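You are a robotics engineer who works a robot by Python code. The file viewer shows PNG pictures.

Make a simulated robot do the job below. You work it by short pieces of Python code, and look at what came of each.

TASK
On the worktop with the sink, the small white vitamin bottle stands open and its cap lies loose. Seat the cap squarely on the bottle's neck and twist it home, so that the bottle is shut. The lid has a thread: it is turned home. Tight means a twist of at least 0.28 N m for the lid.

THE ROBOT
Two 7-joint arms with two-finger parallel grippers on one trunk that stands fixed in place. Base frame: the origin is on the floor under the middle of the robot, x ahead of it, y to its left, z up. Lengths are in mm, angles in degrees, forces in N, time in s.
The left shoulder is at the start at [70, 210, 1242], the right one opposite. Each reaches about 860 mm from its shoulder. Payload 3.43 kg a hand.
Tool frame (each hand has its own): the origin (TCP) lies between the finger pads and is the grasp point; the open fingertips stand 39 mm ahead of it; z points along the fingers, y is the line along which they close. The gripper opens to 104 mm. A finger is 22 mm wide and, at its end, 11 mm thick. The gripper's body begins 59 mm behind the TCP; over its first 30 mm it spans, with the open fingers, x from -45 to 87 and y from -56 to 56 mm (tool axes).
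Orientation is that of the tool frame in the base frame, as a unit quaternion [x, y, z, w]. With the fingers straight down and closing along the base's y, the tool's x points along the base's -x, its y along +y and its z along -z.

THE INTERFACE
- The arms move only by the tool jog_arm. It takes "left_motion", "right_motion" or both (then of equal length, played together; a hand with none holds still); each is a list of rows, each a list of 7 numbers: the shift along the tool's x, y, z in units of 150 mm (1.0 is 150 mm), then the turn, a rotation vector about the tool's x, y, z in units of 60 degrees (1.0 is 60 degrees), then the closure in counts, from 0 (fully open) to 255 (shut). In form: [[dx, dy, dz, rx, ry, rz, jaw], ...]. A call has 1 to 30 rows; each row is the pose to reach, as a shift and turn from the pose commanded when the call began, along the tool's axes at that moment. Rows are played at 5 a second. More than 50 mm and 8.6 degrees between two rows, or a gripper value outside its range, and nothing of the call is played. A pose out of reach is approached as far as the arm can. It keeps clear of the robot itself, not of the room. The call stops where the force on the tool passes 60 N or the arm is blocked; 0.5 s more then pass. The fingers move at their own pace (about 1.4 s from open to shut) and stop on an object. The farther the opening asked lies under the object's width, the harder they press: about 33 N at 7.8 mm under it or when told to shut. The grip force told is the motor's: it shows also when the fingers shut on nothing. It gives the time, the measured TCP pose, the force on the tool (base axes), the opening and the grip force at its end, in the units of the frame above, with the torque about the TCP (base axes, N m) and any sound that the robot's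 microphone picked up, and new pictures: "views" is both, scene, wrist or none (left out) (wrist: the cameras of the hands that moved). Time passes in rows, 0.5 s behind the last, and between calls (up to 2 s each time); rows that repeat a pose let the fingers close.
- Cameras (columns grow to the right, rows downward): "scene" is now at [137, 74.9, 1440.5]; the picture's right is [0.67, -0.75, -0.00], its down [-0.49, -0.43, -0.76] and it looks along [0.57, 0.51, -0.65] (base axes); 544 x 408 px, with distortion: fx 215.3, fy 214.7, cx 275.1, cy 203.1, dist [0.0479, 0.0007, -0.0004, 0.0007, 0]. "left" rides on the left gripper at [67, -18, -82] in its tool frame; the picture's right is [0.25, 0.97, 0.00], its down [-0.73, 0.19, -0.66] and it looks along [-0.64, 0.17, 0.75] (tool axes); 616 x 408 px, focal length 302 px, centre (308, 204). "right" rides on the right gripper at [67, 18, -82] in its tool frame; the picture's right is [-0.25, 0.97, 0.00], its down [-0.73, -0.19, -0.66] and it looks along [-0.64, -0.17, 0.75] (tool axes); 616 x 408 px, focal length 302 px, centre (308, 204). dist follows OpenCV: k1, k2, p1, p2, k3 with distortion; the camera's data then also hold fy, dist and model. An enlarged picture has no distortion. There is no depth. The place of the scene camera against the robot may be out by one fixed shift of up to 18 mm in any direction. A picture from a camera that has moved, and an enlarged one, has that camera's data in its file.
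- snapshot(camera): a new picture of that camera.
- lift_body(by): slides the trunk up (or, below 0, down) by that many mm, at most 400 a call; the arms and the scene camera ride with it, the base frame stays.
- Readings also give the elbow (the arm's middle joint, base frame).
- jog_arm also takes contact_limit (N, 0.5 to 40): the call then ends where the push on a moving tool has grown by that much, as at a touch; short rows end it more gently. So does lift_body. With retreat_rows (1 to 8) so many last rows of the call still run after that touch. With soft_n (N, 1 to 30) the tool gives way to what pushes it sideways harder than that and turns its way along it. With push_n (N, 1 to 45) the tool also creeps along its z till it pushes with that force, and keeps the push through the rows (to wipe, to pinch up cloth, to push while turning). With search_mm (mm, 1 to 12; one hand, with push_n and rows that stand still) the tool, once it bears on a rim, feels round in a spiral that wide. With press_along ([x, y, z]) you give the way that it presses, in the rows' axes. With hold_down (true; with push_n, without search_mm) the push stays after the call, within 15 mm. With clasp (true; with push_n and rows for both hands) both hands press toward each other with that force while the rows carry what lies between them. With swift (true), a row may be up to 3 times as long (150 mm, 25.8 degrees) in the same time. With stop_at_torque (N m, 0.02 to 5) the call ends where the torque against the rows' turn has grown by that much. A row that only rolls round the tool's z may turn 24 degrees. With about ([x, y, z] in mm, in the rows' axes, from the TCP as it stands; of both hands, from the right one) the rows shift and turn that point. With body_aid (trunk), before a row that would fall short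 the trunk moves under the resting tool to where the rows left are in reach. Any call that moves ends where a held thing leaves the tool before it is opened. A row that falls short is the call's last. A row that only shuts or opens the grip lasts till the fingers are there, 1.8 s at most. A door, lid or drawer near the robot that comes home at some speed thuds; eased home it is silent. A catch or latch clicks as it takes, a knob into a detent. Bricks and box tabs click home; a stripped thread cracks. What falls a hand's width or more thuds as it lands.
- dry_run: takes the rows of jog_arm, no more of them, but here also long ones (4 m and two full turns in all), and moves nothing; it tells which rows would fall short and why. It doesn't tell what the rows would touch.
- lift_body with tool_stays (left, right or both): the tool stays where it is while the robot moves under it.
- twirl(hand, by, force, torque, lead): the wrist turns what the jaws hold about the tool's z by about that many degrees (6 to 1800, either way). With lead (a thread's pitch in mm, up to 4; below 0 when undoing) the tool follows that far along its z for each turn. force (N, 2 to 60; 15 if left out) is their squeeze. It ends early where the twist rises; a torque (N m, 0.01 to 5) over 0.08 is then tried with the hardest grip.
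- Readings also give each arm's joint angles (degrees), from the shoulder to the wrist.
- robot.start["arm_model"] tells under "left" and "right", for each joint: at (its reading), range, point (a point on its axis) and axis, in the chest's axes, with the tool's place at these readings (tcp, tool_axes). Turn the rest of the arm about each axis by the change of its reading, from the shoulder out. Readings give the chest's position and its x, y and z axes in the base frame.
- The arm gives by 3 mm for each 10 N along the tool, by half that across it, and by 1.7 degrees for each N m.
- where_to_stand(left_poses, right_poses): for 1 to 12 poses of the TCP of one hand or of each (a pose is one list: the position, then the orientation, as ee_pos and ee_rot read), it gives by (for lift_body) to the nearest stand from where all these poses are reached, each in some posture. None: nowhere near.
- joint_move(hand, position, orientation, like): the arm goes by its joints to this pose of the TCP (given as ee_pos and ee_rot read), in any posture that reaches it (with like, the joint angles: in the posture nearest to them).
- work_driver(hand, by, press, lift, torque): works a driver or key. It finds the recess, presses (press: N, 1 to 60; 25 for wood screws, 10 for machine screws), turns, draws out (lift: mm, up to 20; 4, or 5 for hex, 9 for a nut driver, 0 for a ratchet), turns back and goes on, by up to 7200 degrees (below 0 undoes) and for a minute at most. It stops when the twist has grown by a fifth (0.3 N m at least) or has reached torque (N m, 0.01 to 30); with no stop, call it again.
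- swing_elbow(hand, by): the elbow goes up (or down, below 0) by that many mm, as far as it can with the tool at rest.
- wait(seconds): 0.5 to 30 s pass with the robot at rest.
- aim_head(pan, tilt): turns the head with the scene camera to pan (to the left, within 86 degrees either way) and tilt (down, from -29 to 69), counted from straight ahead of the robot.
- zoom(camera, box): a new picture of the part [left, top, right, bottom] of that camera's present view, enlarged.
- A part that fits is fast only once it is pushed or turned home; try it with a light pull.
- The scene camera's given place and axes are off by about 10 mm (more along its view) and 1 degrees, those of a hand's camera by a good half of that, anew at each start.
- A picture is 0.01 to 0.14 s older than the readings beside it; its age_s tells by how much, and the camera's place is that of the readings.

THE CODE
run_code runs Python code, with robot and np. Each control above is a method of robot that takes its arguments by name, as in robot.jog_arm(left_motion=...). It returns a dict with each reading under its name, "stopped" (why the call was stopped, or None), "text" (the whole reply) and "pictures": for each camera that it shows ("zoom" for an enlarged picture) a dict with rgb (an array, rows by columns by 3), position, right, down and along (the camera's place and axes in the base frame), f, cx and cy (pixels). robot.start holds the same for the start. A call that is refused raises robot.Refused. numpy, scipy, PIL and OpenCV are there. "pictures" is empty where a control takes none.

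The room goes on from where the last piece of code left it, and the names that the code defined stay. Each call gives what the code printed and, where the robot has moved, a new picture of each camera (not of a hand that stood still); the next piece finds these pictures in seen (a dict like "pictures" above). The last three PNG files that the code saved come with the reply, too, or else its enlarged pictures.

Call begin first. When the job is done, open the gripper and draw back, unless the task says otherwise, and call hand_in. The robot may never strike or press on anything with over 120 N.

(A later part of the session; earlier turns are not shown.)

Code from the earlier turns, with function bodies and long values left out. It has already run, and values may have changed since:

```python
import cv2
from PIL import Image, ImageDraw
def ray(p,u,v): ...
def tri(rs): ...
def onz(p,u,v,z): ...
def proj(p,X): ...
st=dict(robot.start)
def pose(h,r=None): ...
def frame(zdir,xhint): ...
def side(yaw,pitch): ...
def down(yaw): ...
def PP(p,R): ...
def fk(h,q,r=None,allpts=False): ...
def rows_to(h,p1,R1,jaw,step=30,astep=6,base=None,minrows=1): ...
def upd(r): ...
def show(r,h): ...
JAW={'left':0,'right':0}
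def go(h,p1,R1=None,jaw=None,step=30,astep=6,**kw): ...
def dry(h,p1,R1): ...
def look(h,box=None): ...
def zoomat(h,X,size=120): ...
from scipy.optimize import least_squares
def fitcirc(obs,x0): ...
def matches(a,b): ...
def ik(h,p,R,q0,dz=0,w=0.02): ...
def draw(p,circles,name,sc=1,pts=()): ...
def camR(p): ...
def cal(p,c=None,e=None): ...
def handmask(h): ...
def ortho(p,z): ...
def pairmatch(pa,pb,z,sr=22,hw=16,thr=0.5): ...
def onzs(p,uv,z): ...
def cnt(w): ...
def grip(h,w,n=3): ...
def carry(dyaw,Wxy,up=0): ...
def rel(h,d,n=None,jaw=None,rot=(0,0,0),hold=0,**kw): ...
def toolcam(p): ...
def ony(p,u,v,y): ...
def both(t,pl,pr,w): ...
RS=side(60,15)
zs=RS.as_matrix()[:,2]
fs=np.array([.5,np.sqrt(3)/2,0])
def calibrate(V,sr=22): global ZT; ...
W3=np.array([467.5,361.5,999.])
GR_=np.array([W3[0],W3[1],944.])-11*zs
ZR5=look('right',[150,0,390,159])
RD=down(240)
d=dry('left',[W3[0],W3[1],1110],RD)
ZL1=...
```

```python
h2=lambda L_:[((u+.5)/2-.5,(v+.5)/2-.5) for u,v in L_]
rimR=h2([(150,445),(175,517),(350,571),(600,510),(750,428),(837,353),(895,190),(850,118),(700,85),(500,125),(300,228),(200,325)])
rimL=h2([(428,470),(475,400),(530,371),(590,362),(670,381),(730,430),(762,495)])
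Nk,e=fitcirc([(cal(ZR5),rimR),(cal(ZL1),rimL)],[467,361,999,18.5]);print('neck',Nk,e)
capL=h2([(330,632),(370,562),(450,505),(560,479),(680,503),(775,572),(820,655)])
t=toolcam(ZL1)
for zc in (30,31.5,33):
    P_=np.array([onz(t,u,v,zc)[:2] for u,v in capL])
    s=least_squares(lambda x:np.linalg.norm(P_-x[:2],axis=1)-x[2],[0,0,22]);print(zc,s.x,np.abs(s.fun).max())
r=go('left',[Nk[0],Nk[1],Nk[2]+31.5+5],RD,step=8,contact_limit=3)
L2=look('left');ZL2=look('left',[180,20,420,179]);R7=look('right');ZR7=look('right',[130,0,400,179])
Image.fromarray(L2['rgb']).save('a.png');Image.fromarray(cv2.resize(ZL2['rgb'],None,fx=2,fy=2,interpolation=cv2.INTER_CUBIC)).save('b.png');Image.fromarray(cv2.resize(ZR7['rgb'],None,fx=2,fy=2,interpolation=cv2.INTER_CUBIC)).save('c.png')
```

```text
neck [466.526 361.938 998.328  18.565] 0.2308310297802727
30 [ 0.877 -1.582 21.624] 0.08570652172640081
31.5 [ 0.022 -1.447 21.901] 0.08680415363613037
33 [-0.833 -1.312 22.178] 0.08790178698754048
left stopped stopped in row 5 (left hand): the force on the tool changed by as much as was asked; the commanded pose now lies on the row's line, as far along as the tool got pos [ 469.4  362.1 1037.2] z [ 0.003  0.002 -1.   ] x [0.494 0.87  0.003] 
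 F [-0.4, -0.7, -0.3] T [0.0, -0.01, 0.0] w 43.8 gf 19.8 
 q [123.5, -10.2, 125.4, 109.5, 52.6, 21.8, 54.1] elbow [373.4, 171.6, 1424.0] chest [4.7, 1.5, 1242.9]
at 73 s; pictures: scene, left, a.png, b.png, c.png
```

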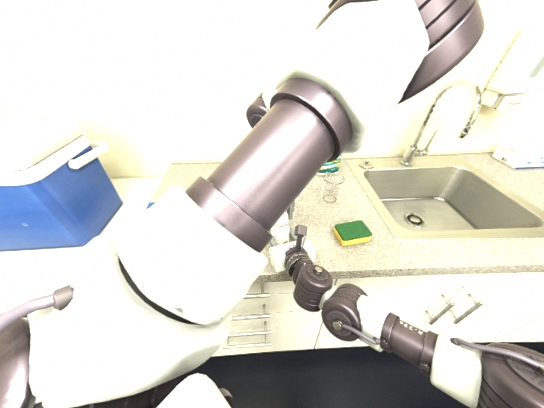

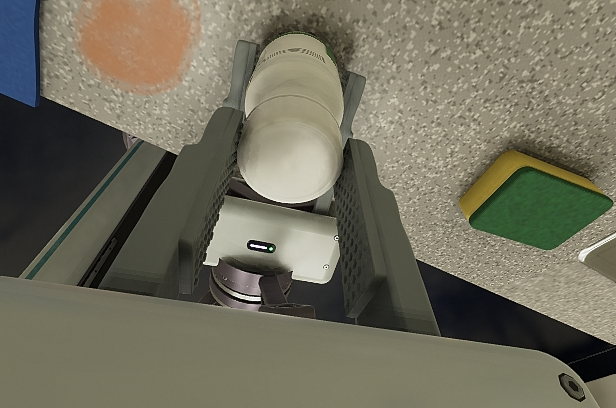

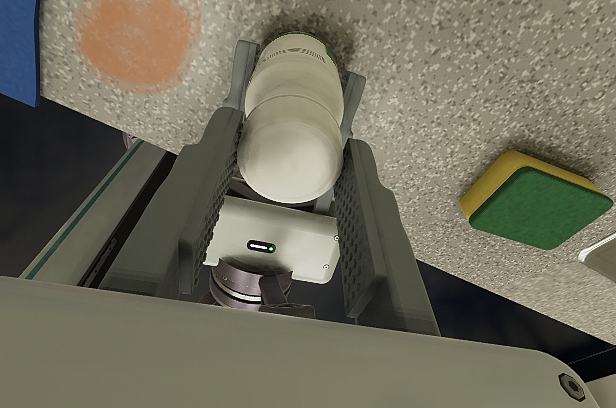

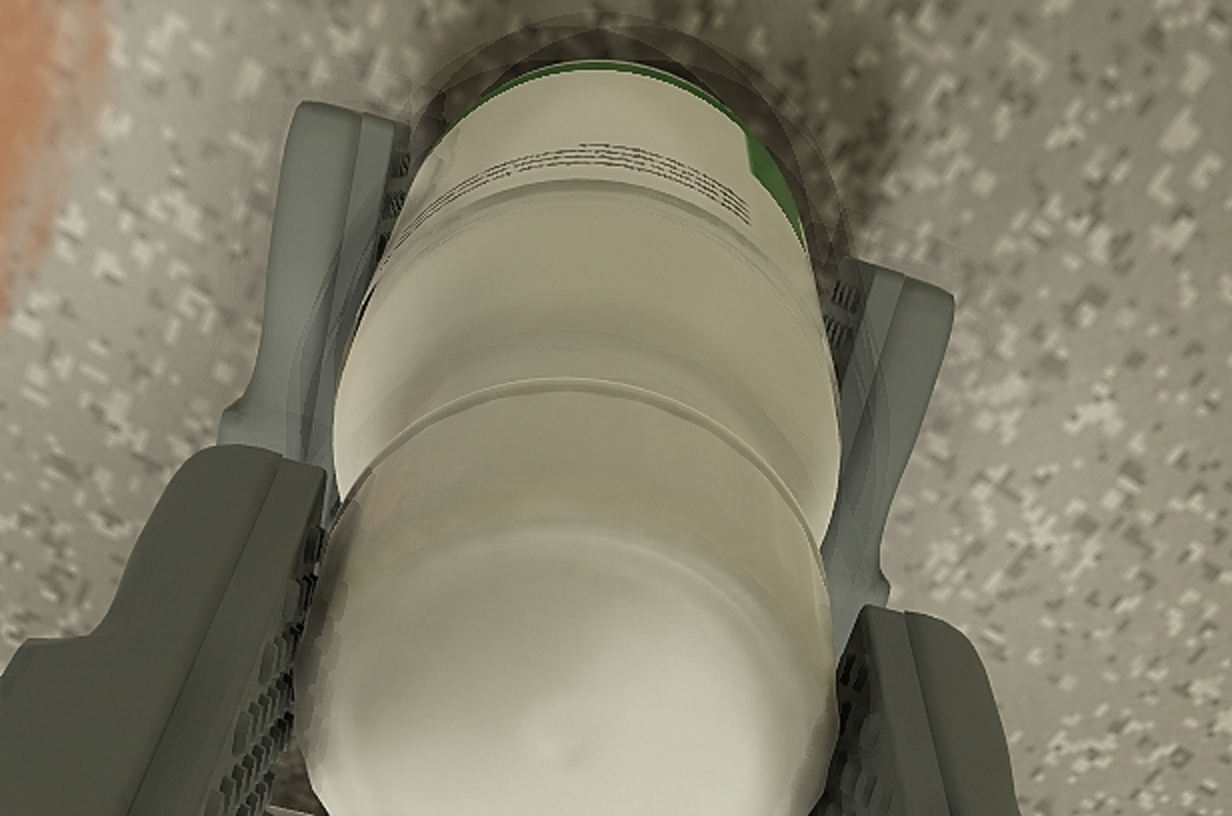

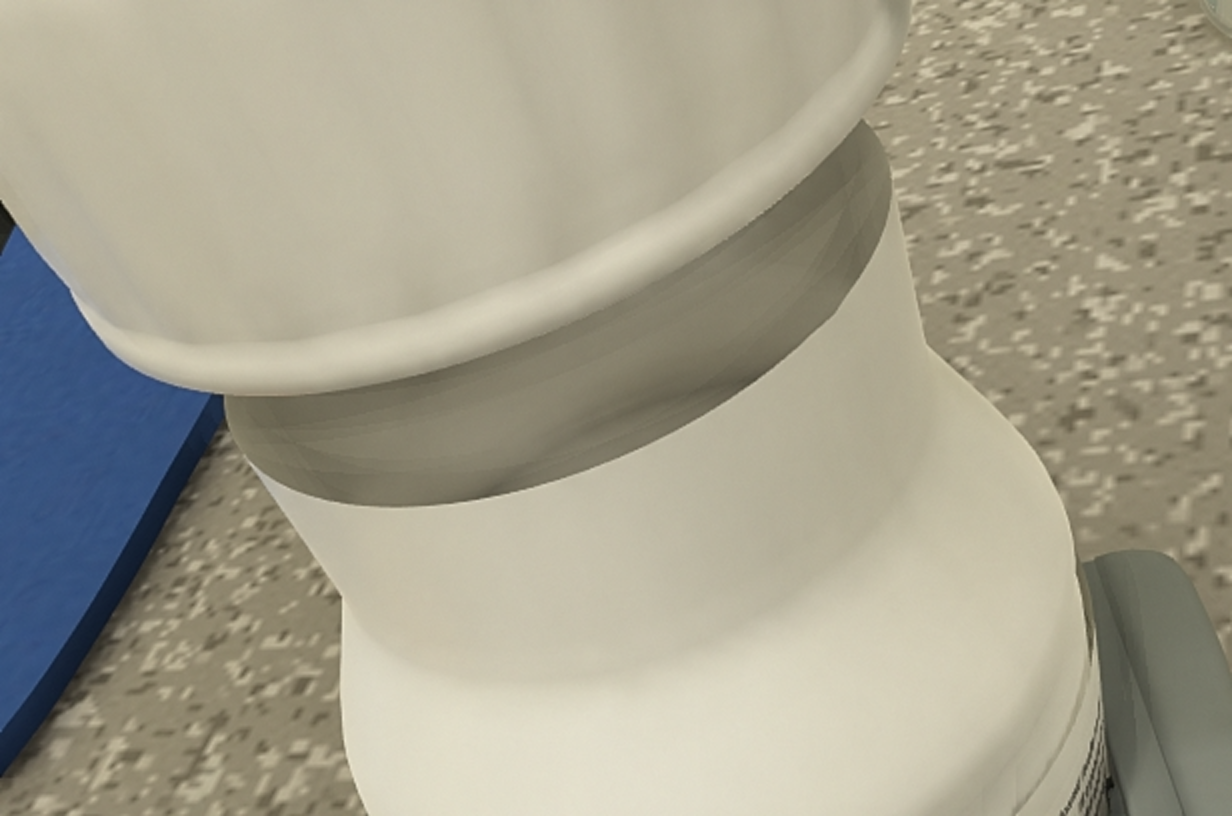

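```python
r=upd(robot.wait(seconds=1.5));show(r,'left');show(r,'right')
capR=h2([(110,348),(160,382),(250,396),(420,376),(600,310),(750,222),(862,120),(903,45)])
rimR7=h2([(226,400),(247,459),(400,507),(600,466),(750,384),(834,314),(891,185),(862,120)])
capL2=h2([(335,522),(370,465),(450,405),(560,377),(680,401),(775,470),(820,555)])
cc,e=fitcirc([(cal(ZR7),capR),(cal(ZL2),capL2)],[467,361,1005,22]);print('cap',cc,e)
def fitz(p,pts,z):
    P_=np.array([onz(p,u,v,z)[:2] for u,v in pts])
    s=least_squares(lambda x:np.linalg.norm(P_-x[:2],axis=1)-x[2],[467,361,20]);return s.x,np.abs(s.fun).max()
print('neck',fitz(cal(ZR7),rimR7,Nk[2]))
for zc in (1003,1004,1005,1006,1007):print(zc,fitz(cal(ZR7),capR,zc),fitz(cal(ZL2),capL2,zc))
cs=[(Nk[:3],Nk[3]),([Nk[0],Nk[1],972],25.8),([Nk[0],Nk[1],914],25.8),(cc[:3],cc[3])]
draw(cal(ZL2),cs,'a.png',2);draw(cal(ZR7),cs,'b.png',2)
```

```text
left stopped None pos [ 469.2  361.8 1037.3] z [ 0.003  0.002 -1.   ] x [0.494 0.87  0.003] 
 F [-0.4, 0.9, -0.7] T [0.0, -0.02, -0.02] w 43.8 gf 19.7 
 q [123.5, -10.2, 125.4, 109.6, 52.5, 21.7, 54.0] elbow [373.4, 171.6, 1424.0] chest [4.7, 1.4, 1243.0]
right stopped None pos [463.2 352.7 946.4] z [ 0.484  0.837 -0.257] x [0.129 0.222 0.966] 
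 F [0.0, 0.4, 1.2] T [-0.02, 0.01, 0.0] w 51.1 gf 26.6 
 q [63.0, -12.6, -109.2, 78.0, 15.7, -34.3, -108.3] elbow [370.1, -103.9, 1082.5] chest [4.7, 1.4, 1243.0]
cap [ 467.403  363.751 1005.486   21.534] 0.3699493279681825
neck (array([466.625, 362.014,  18.468]), np.float64(0.13465200739742755))
1003 (array([468.763, 369.825,  23.117]), np.float64(0.07464022753079647)) (array([467.156, 362.239,  22.074]), np.float64(0.12270048164308278))
1004 (array([468.059, 367.292,  22.372]), np.float64(0.07223500848002118)) (array([467.36 , 362.775,  21.891]), np.float64(0.12168324883986159))
1005 (array([467.355, 364.758,  21.627]), np.float64(0.06982979117088561)) (array([467.563, 363.311,  21.708]), np.float64(0.12066601642532504))
1006 (array([466.651, 362.224,  20.882]), np.float64(0.06742457047964123)) (array([467.767, 363.847,  21.525]), np.float64(0.11964878444511129))
1007 (array([465.948, 359.691,  20.137]), np.float64(0.06501935154443217)) (array([467.97 , 364.382,  21.342]), np.float64(0.11863155317270468))
at 74 s; pictures: scene, a.png, b.png
```

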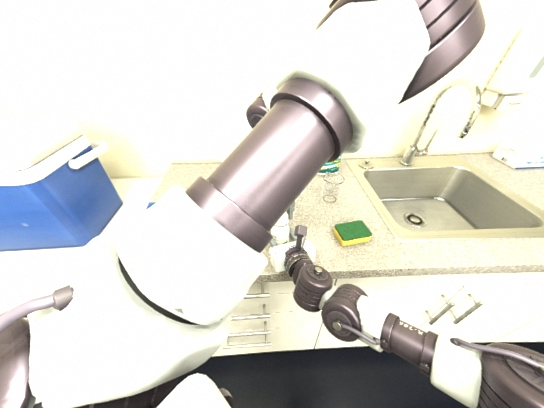

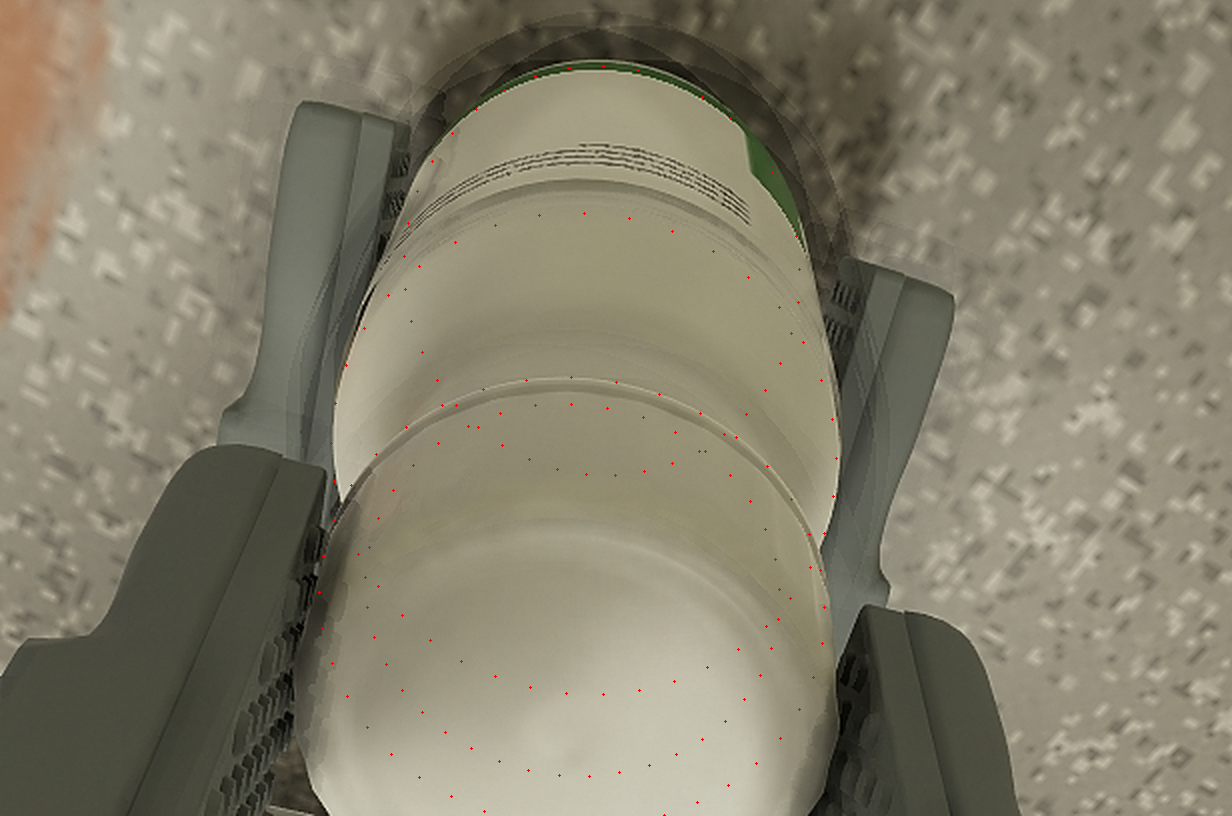

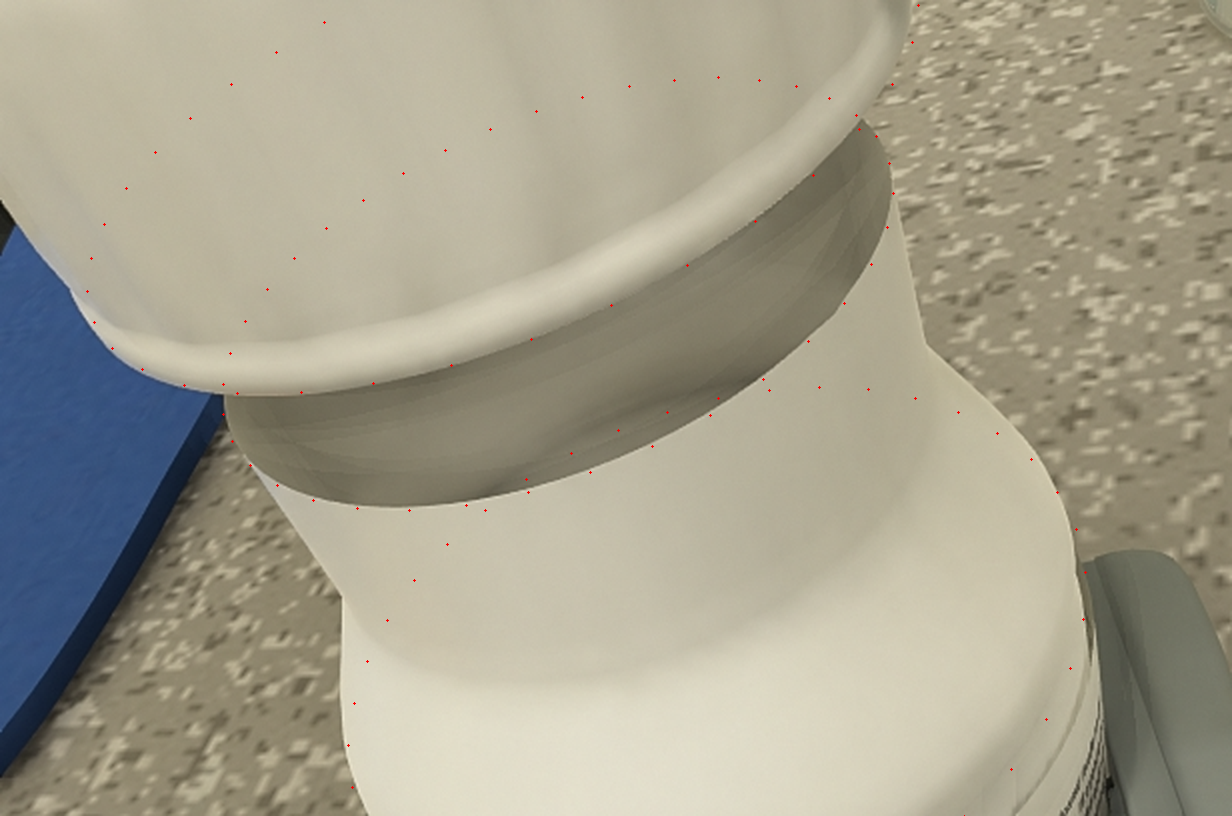

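```python
r=rel('left',[-0.8,-1.6,0],n=2,hold=2)
r=rel('left',[0,0,-4],n=8,hold=3,contact_limit=4)
show(r,'right')
def pics(tag=''):
    global ZLx,ZRx
    ZLx=look('left',[180,20,420,179]);ZRx=look('right',[130,0,400,179])
    Image.fromarray(cv2.resize(ZLx['rgb'],None,fx=2,fy=2,interpolation=cv2.INTER_CUBIC)).save('b.png');Image.fromarray(cv2.resize(ZRx['rgb'],None,fx=2,fy=2,interpolation=cv2.INTER_CUBIC)).save('c.png')
pics()
```

```text
left stopped None pos [ 467.4  361.8 1036.7] z [ 0.002  0.001 -1.   ] x [0.494 0.87  0.002] 
 F [-0.5, -1.0, -0.8] T [-0.02, -0.01, 0.01] w 43.8 gf 19.7 
 q [123.6, -10.4, 125.4, 109.9, 52.5, 21.6, 53.9] elbow [372.8, 169.6, 1422.7] chest [4.7, 1.3, 1243.0]
left stopped None pos [ 466.1  359.  1033.3] z [ 0.002  0.001 -1.   ] x [0.494 0.87  0.002] 
 F [1.3, 0.0, -0.6] T [0.01, -0.05, 0.01] w 43.8 gf 19.7 
 q [123.1, -10.4, 125.5, 110.2, 52.4, 20.8, 53.8] elbow [375.5, 169.6, 1421.9] chest [4.6, 1.4, 1243.0]
right stopped None pos [461.7 352.  946.6] z [ 0.485  0.836 -0.258] x [0.129 0.223 0.966] 
 F [-2.2, 0.1, 0.5] T [0.03, -0.09, -0.01] w 51.1 gf 27.1 
 q [62.9, -12.5, -109.2, 78.0, 15.9, -34.3, -108.5] elbow [370.1, -103.9, 1082.5] chest [4.6, 1.4, 1243.0]
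at 77 s; pictures: scene, left, b.png, c.png
```

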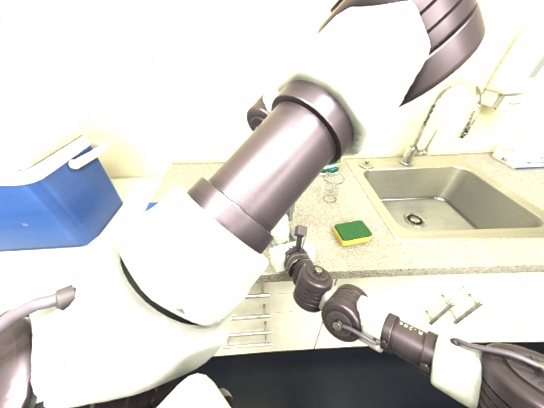

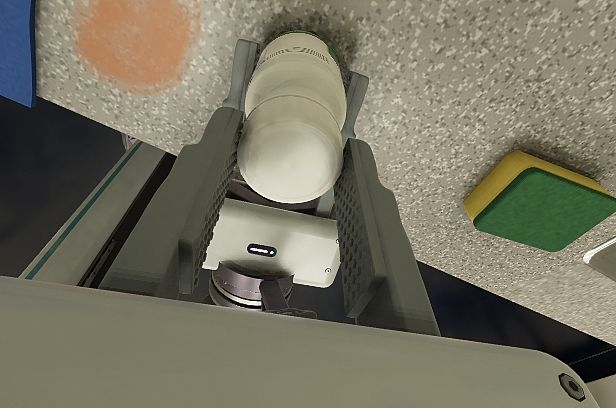

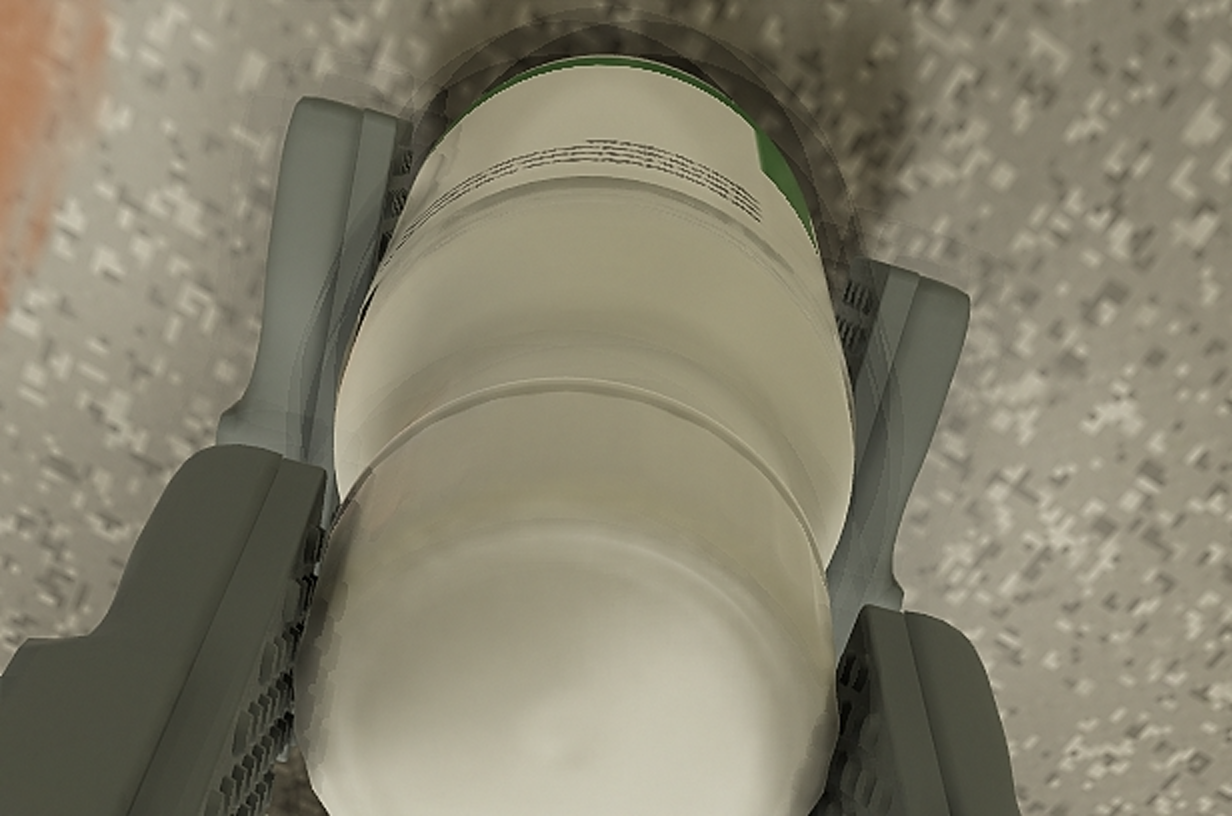

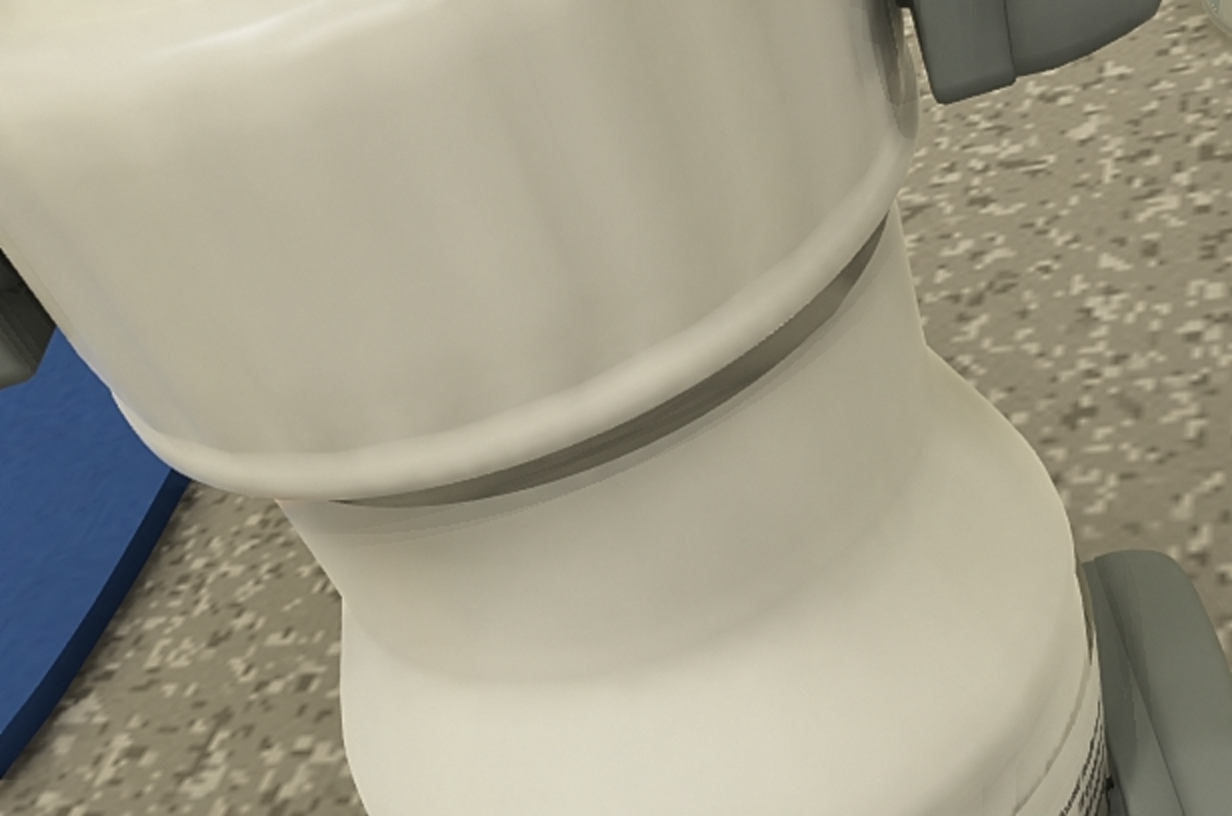

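```python
r=upd(robot.wait(seconds=2));show(r,'left');show(r,'right')
capR=h2([(150,445),(200,482),(280,499),(440,487),(600,431),(750,345),(862,250),(912,160)])
cc,e=fitcirc([(cal(ZRx),capR),(cal(ZLx),capL2)],[467,361,1005,22]);print('cap',cc,e)
cs=[(Nk[:3],Nk[3]),([Nk[0],Nk[1],972],25.8),([Nk[0],Nk[1],914],25.8),(cc[:3],cc[3])]
draw(cal(ZRx),cs,'b.png',2)
```

```text
left stopped None pos [ 466.1  359.  1033.3] z [ 0.002  0.001 -1.   ] x [0.494 0.87  0.002] 
 F [0.4, 0.1, -0.2] T [0.01, -0.02, -0.01] w 43.8 gf 19.4 
 q [123.1, -10.4, 125.5, 110.1, 52.4, 20.8, 53.8] elbow [375.5, 169.6, 1421.9] chest [4.7, 1.4, 1243.0]
right stopped None pos [461.8 352.  946.6] z [ 0.485  0.836 -0.258] x [0.129 0.223 0.966] 
 F [-0.6, -0.8, 0.4] T [0.02, -0.08, 0.05] w 51.1 gf 26.5 
 q [63.0, -12.5, -109.3, 78.0, 15.9, -34.3, -108.5] elbow [370.1, -103.9, 1082.5] chest [4.7, 1.4, 1243.0]
cap [ 465.888  361.527 1002.069   21.744] 1.0394911874169317
at 79 s; pictures: scene, b.png
```

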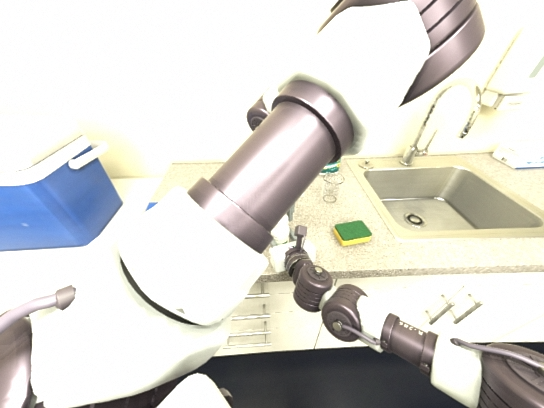

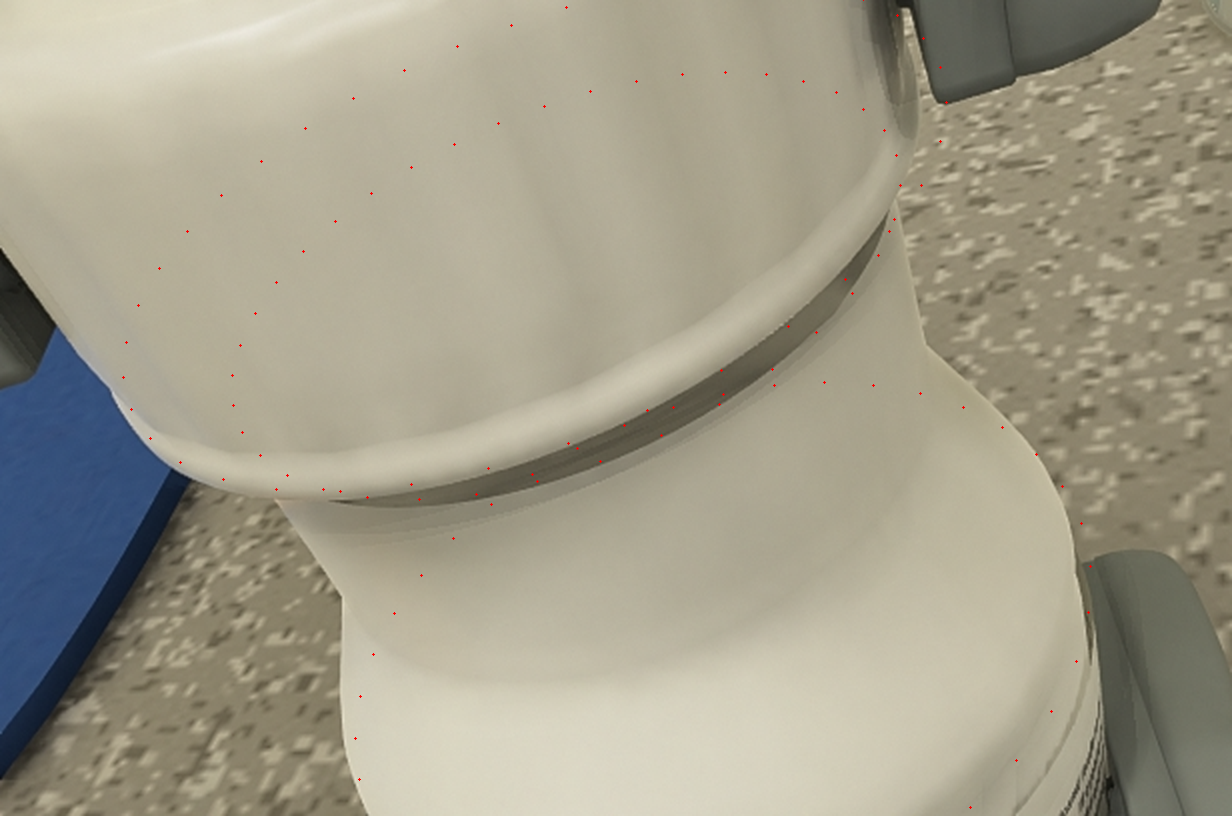

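```python
def fitr(p,pts,r0,x0):
    def f(x): return np.array([np.linalg.norm(onz(p,u,v,x[2])[:2]-x[:2])-r0 for u,v in pts])
    s=least_squares(f,x0);return s.x,np.abs(s.fun).max()
cR=cal(ZR7)
n_=fitr(cR,rimR7,18.55,Nk[:3])[0];print(n_)
for r0 in (21.3,21.6,21.9):
    c_,e=fitr(cR,capR,r0,cc[:3]);d=c_-n_;print(r0,d,'along',d[:2]@fs[:2],'right',d[:2]@[.866,-.5],e)
```

```text
[466.712 362.327 998.17 ]
21.3 [-0.911  0.058  3.35 ] along -0.4053350993390616 right -0.8175791039549138 0.2011600763218162
21.6 [-0.645  1.06   2.892] along 0.5958936250821977 right -1.0885975951799132 0.20399331684384947
21.9 [-0.379  2.063  2.434] along 1.5971223429744337 right -1.3596160841913385 0.20682655712942477
at 79 s; pictures: none, as the robot has not moved
```

```python
r=rel('left',[0.7,-0.4,0],n=1,hold=2)
r=rel('left',[0,0,-18],n=24,contact_limit=5)
r=upd(robot.wait(seconds=1));show(r,'left');show(r,'right')
pics()
```

```text
left stopped None pos [ 466.4  359.5 1032.4] z [ 0.002  0.001 -1.   ] x [0.494 0.87  0.002] 
 F [0.7, 1.7, 0.0] T [0.03, -0.03, 0.03] w 43.8 gf 20.0 
 q [123.0, -10.5, 125.6, 110.1, 52.4, 20.9, 54.0] elbow [378.5, 170.0, 1421.3] chest [4.7, 1.4, 1243.0]
left stopped stopped in row 13 (left hand): the force on the tool changed by as much as was asked; the commanded pose now lies on the row's line, as far along as the tool got pos [ 465.4  358.1 1026.3] z [ 0.002  0.001 -1.   ] x [0.494 0.87  0.002] 
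 F [0.5, -0.4, -0.1] T [0.08, -0.03, -0.01] w 43.8 gf 20.1 
 q [122.2, -10.3, 125.8, 109.9, 52.3, 20.0, 53.9] elbow [379.4, 168.0, 1416.4] chest [4.6, 1.3, 1242.9]
left stopped None pos [ 465.4  358.1 1026.3] z [ 0.002  0.001 -1.   ] x [0.494 0.87  0.002] 
 F [0.6, 0.6, 0.3] T [0.01, -0.03, 0.05] w 43.8 gf 19.3 
 q [122.2, -10.3, 125.8, 109.9, 52.3, 20.1, 53.9] elbow [379.4, 168.0, 1416.4] chest [4.6, 1.3, 1243.0]
right stopped None pos [461.8 352.  946.7] z [ 0.485  0.836 -0.258] x [0.129 0.223 0.966] 
 F [-1.4, -1.0, 0.4] T [0.02, 0.0, 0.01] w 51.1 gf 26.9 
 q [63.0, -12.6, -109.2, 78.0, 15.7, -34.3, -108.4] elbow [368.6, -104.7, 1078.4] chest [4.6, 1.3, 1243.0]
at 84 s; pictures: scene, left, b.png, c.png
```

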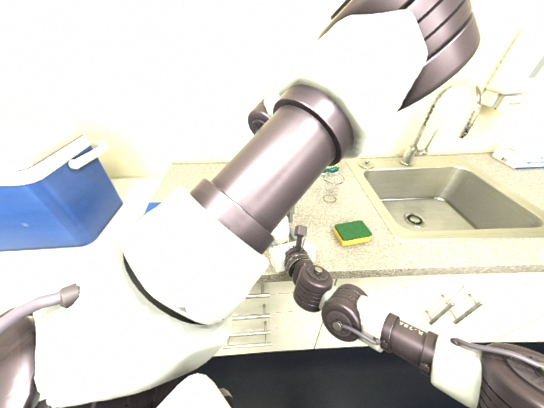

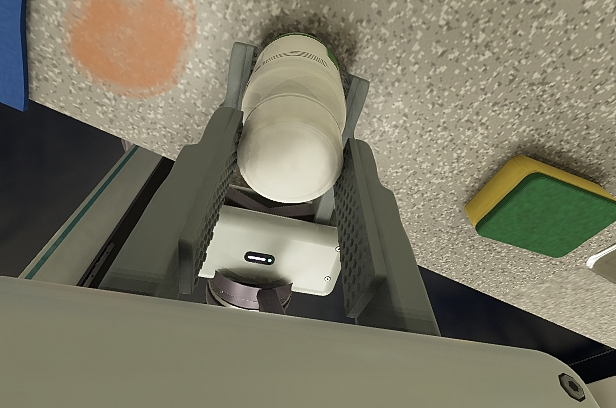

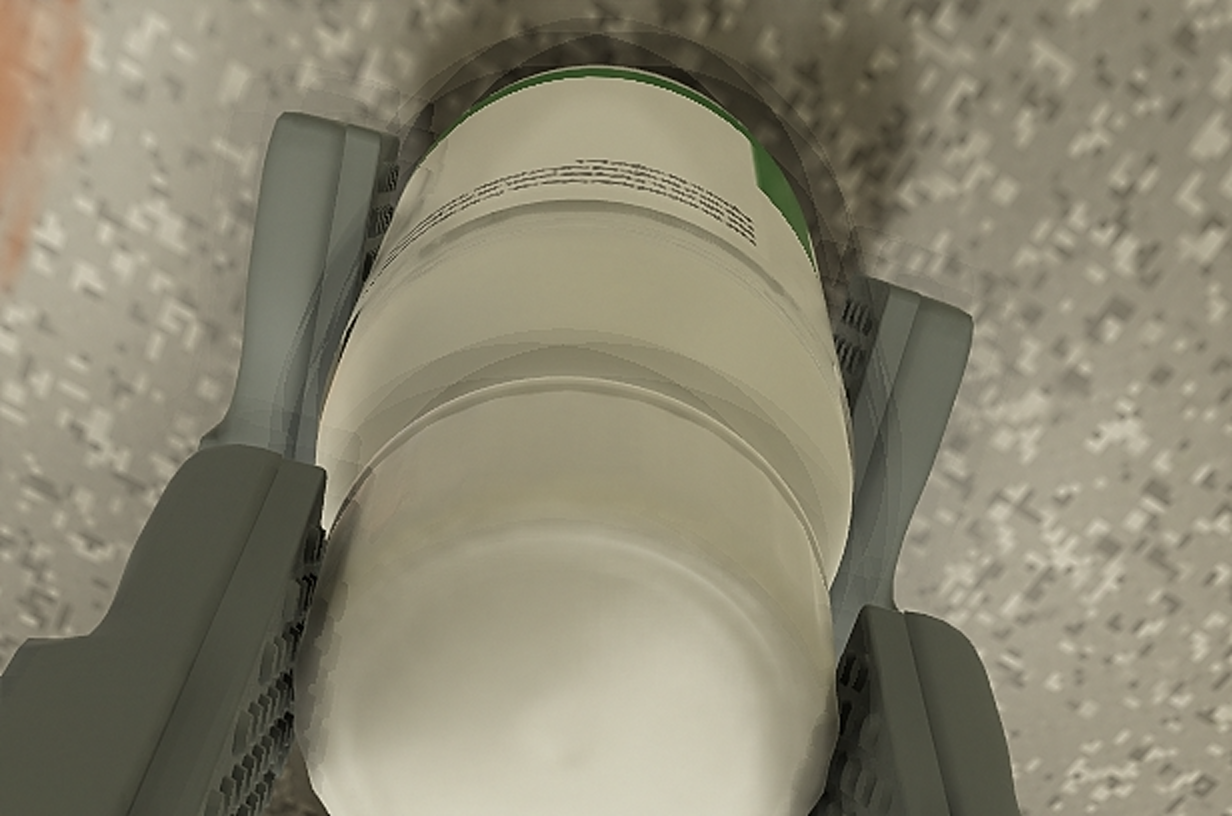

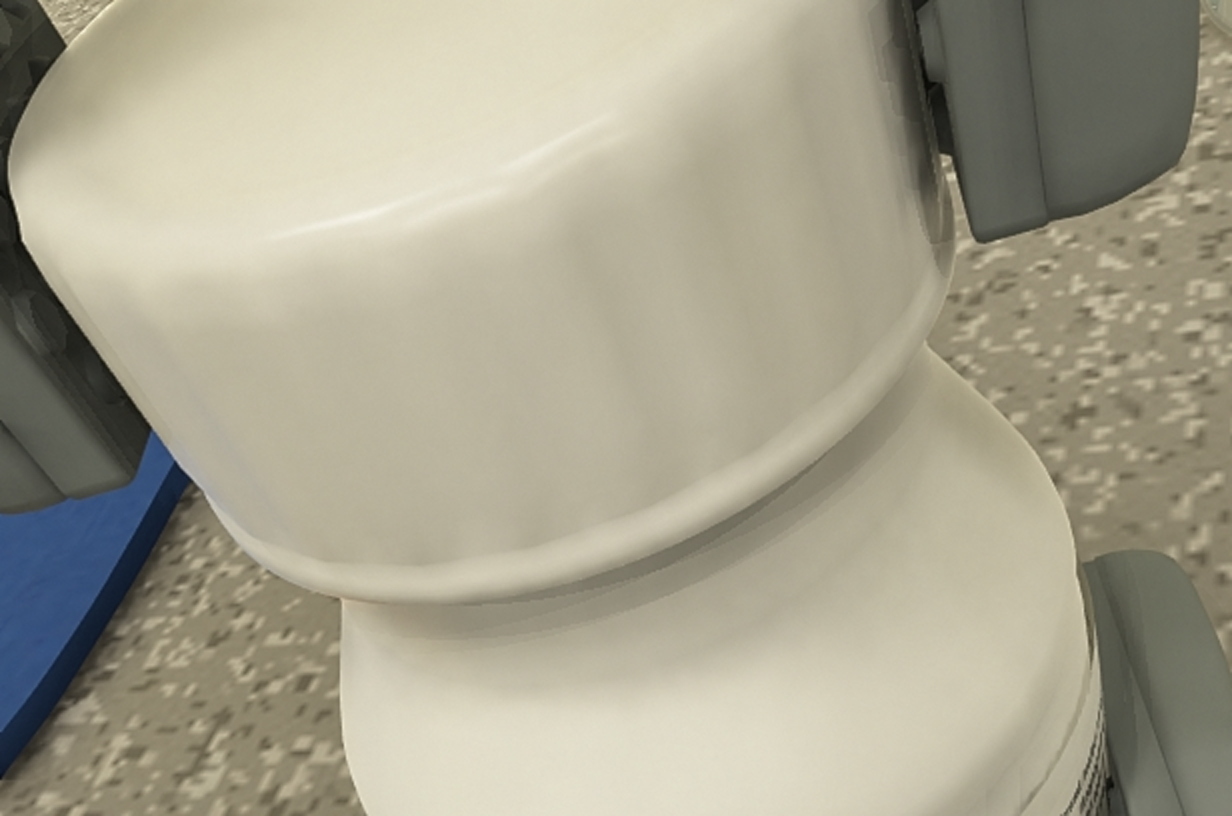

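```python
capR=h2([(240,548),(300,587),(380,602),(520,598),(650,556),(800,474),(900,385),(945,290)])
c_,e=fitr(cR,capR,21.45,cc[:3]);d=c_-n_;print(d,'along',d[:2]@fs[:2],'right',d[:2]@[.866,-.5],e)
r=upd(robot.jog_arm(left_motion=[[0,0,0,0,0,0,JAW['left']]]*10,push_n=5));show(r,'left');show(r,'right');print(r['text'][-500:])
pics()
```

```text
[-0.068  0.555 -3.761] along 0.4471452463122787 right -0.3364807216511151 0.2025983423314628
left stopped None pos [ 465.4  358.1 1026.2] z [ 0.002  0.001 -1.   ] x [0.494 0.87  0.002] 
 F [1.0, 0.7, 5.1] T [0.03, -0.03, 0.0] w 43.8 gf 19.4 
 q [122.1, -10.3, 125.8, 109.9, 52.3, 20.0, 54.0] elbow [379.4, 168.0, 1416.4] chest [4.2, 1.1, 1243.0]
right stopped None pos [461.8 352.  946.7] z [ 0.486  0.835 -0.258] x [0.128 0.224 0.966] 
 F [0.1, -0.3, -0.9] T [-0.04, -0.02, 0.03] w 51.1 gf 27.1 
 q [63.0, -12.6, -109.2, 77.9, 15.6, -34.3, -108.3] elbow [368.6, -104.7, 1078.4] chest [4.2, 1.1, 1243.0]
force: [0.1, -0.3, -0.9]
right_mean force: [-0.41, -0.38, 0.06]
right_torque: [-0.04, -0.02, 0.03]
right_width: 51.1
right_gripper_force: 27.1
right_joint angles: [63.0, -12.6, -109.2, 77.9, 15.6, -34.3, -108.3]
right_elbow: [368.6, -104.7, 1078.4]
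left joints allow a turn about the tool's z of: [230.0, -120.0]
trunk travel left (down, up): [-738.0, 202.0]
chest position: [4.2, 1.1, 1243.0]
chest axes: [[1.0, 0.0, -0.0037], [0.0, 1.0, -0.0014], [0.0037, 0.0014, 1.0]]
head pan, tilt: [41.7, 40.4]
at 86 s; pictures: scene, b.png, c.png
```

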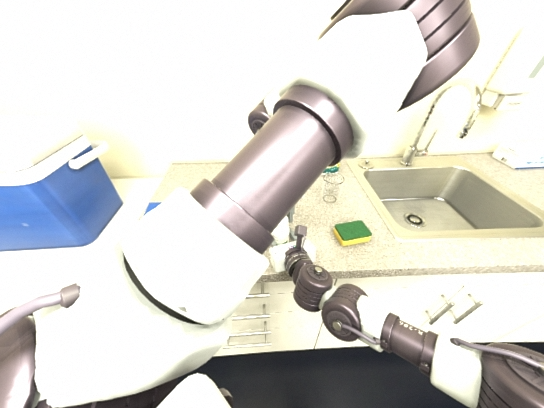

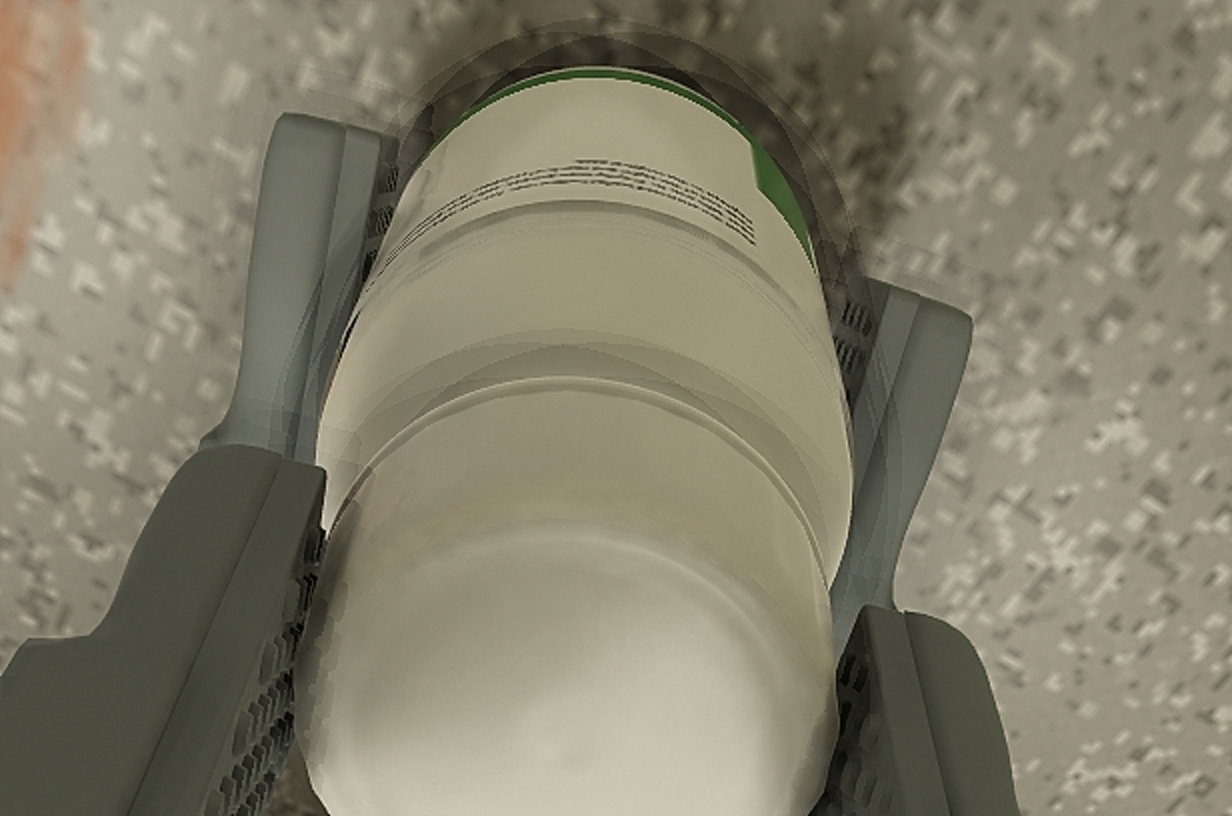

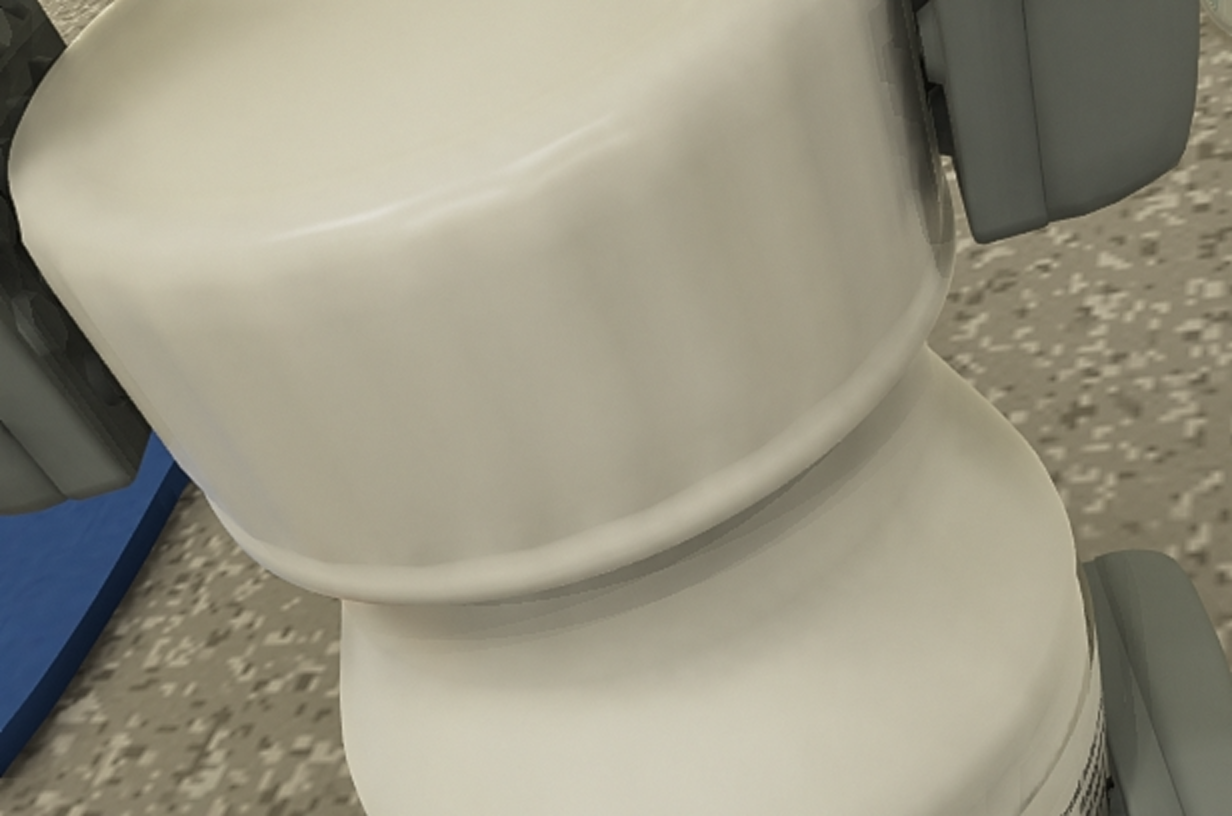

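```python
TURN=0
def turn(deg,step=6,**kw):
    global TURN
    n=int(np.ceil(abs(deg)/step));R0=pose('left')[1];q7=st['left_joint angles'][6]
    rows=[[0,0,0,0,0,deg*k/n/60,JAW['left']] for k in range(1,n+1)]
    r=upd(robot.jog_arm(left_motion=rows,**kw));show(r,'left');show(r,'right')
    d=np.degrees((R0.inv()*pose('left')[1]).as_rotvec()[2]);TURN+=d;print('turned',d,'total',TURN)
    for l in r['text'].split('\n'):
        if 'sound' in l or 'allow' in l or 'mean' in l:print(l)
    return r
r=turn(60,push_n=5,stop_at_torque=0.2)
pics()
```

```text
left stopped None pos [ 468.2  360.8 1026.5] z [-0.002  0.002 -1.   ] x [ 1.     0.01  -0.002] 
 F [1.5, 1.0, 5.3] T [0.1, -0.03, -0.01] w 43.8 gf 20.0 
 q [117.6, -12.7, 118.6, 108.8, 60.6, 18.5, -3.6] elbow [388.9, 158.3, 1393.4] chest [4.4, 1.1, 1243.0]
right stopped None pos [461.8 352.  946.7] z [ 0.486  0.834 -0.259] x [0.129 0.225 0.966] 
 F [-0.5, -1.0, 0.6] T [-0.14, -0.01, -0.08] w 51.1 gf 27.2 
 q [63.0, -12.6, -109.1, 78.0, 15.4, -34.5, -108.3] elbow [365.9, -104.4, 1079.4] chest [4.4, 1.1, 1243.0]
turned 59.840994178914016 total 59.840994178914016
left joints allow a turn about the tool's z of: [170.0, -180.0]
at 89 s; pictures: scene, left, b.png, c.png
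```

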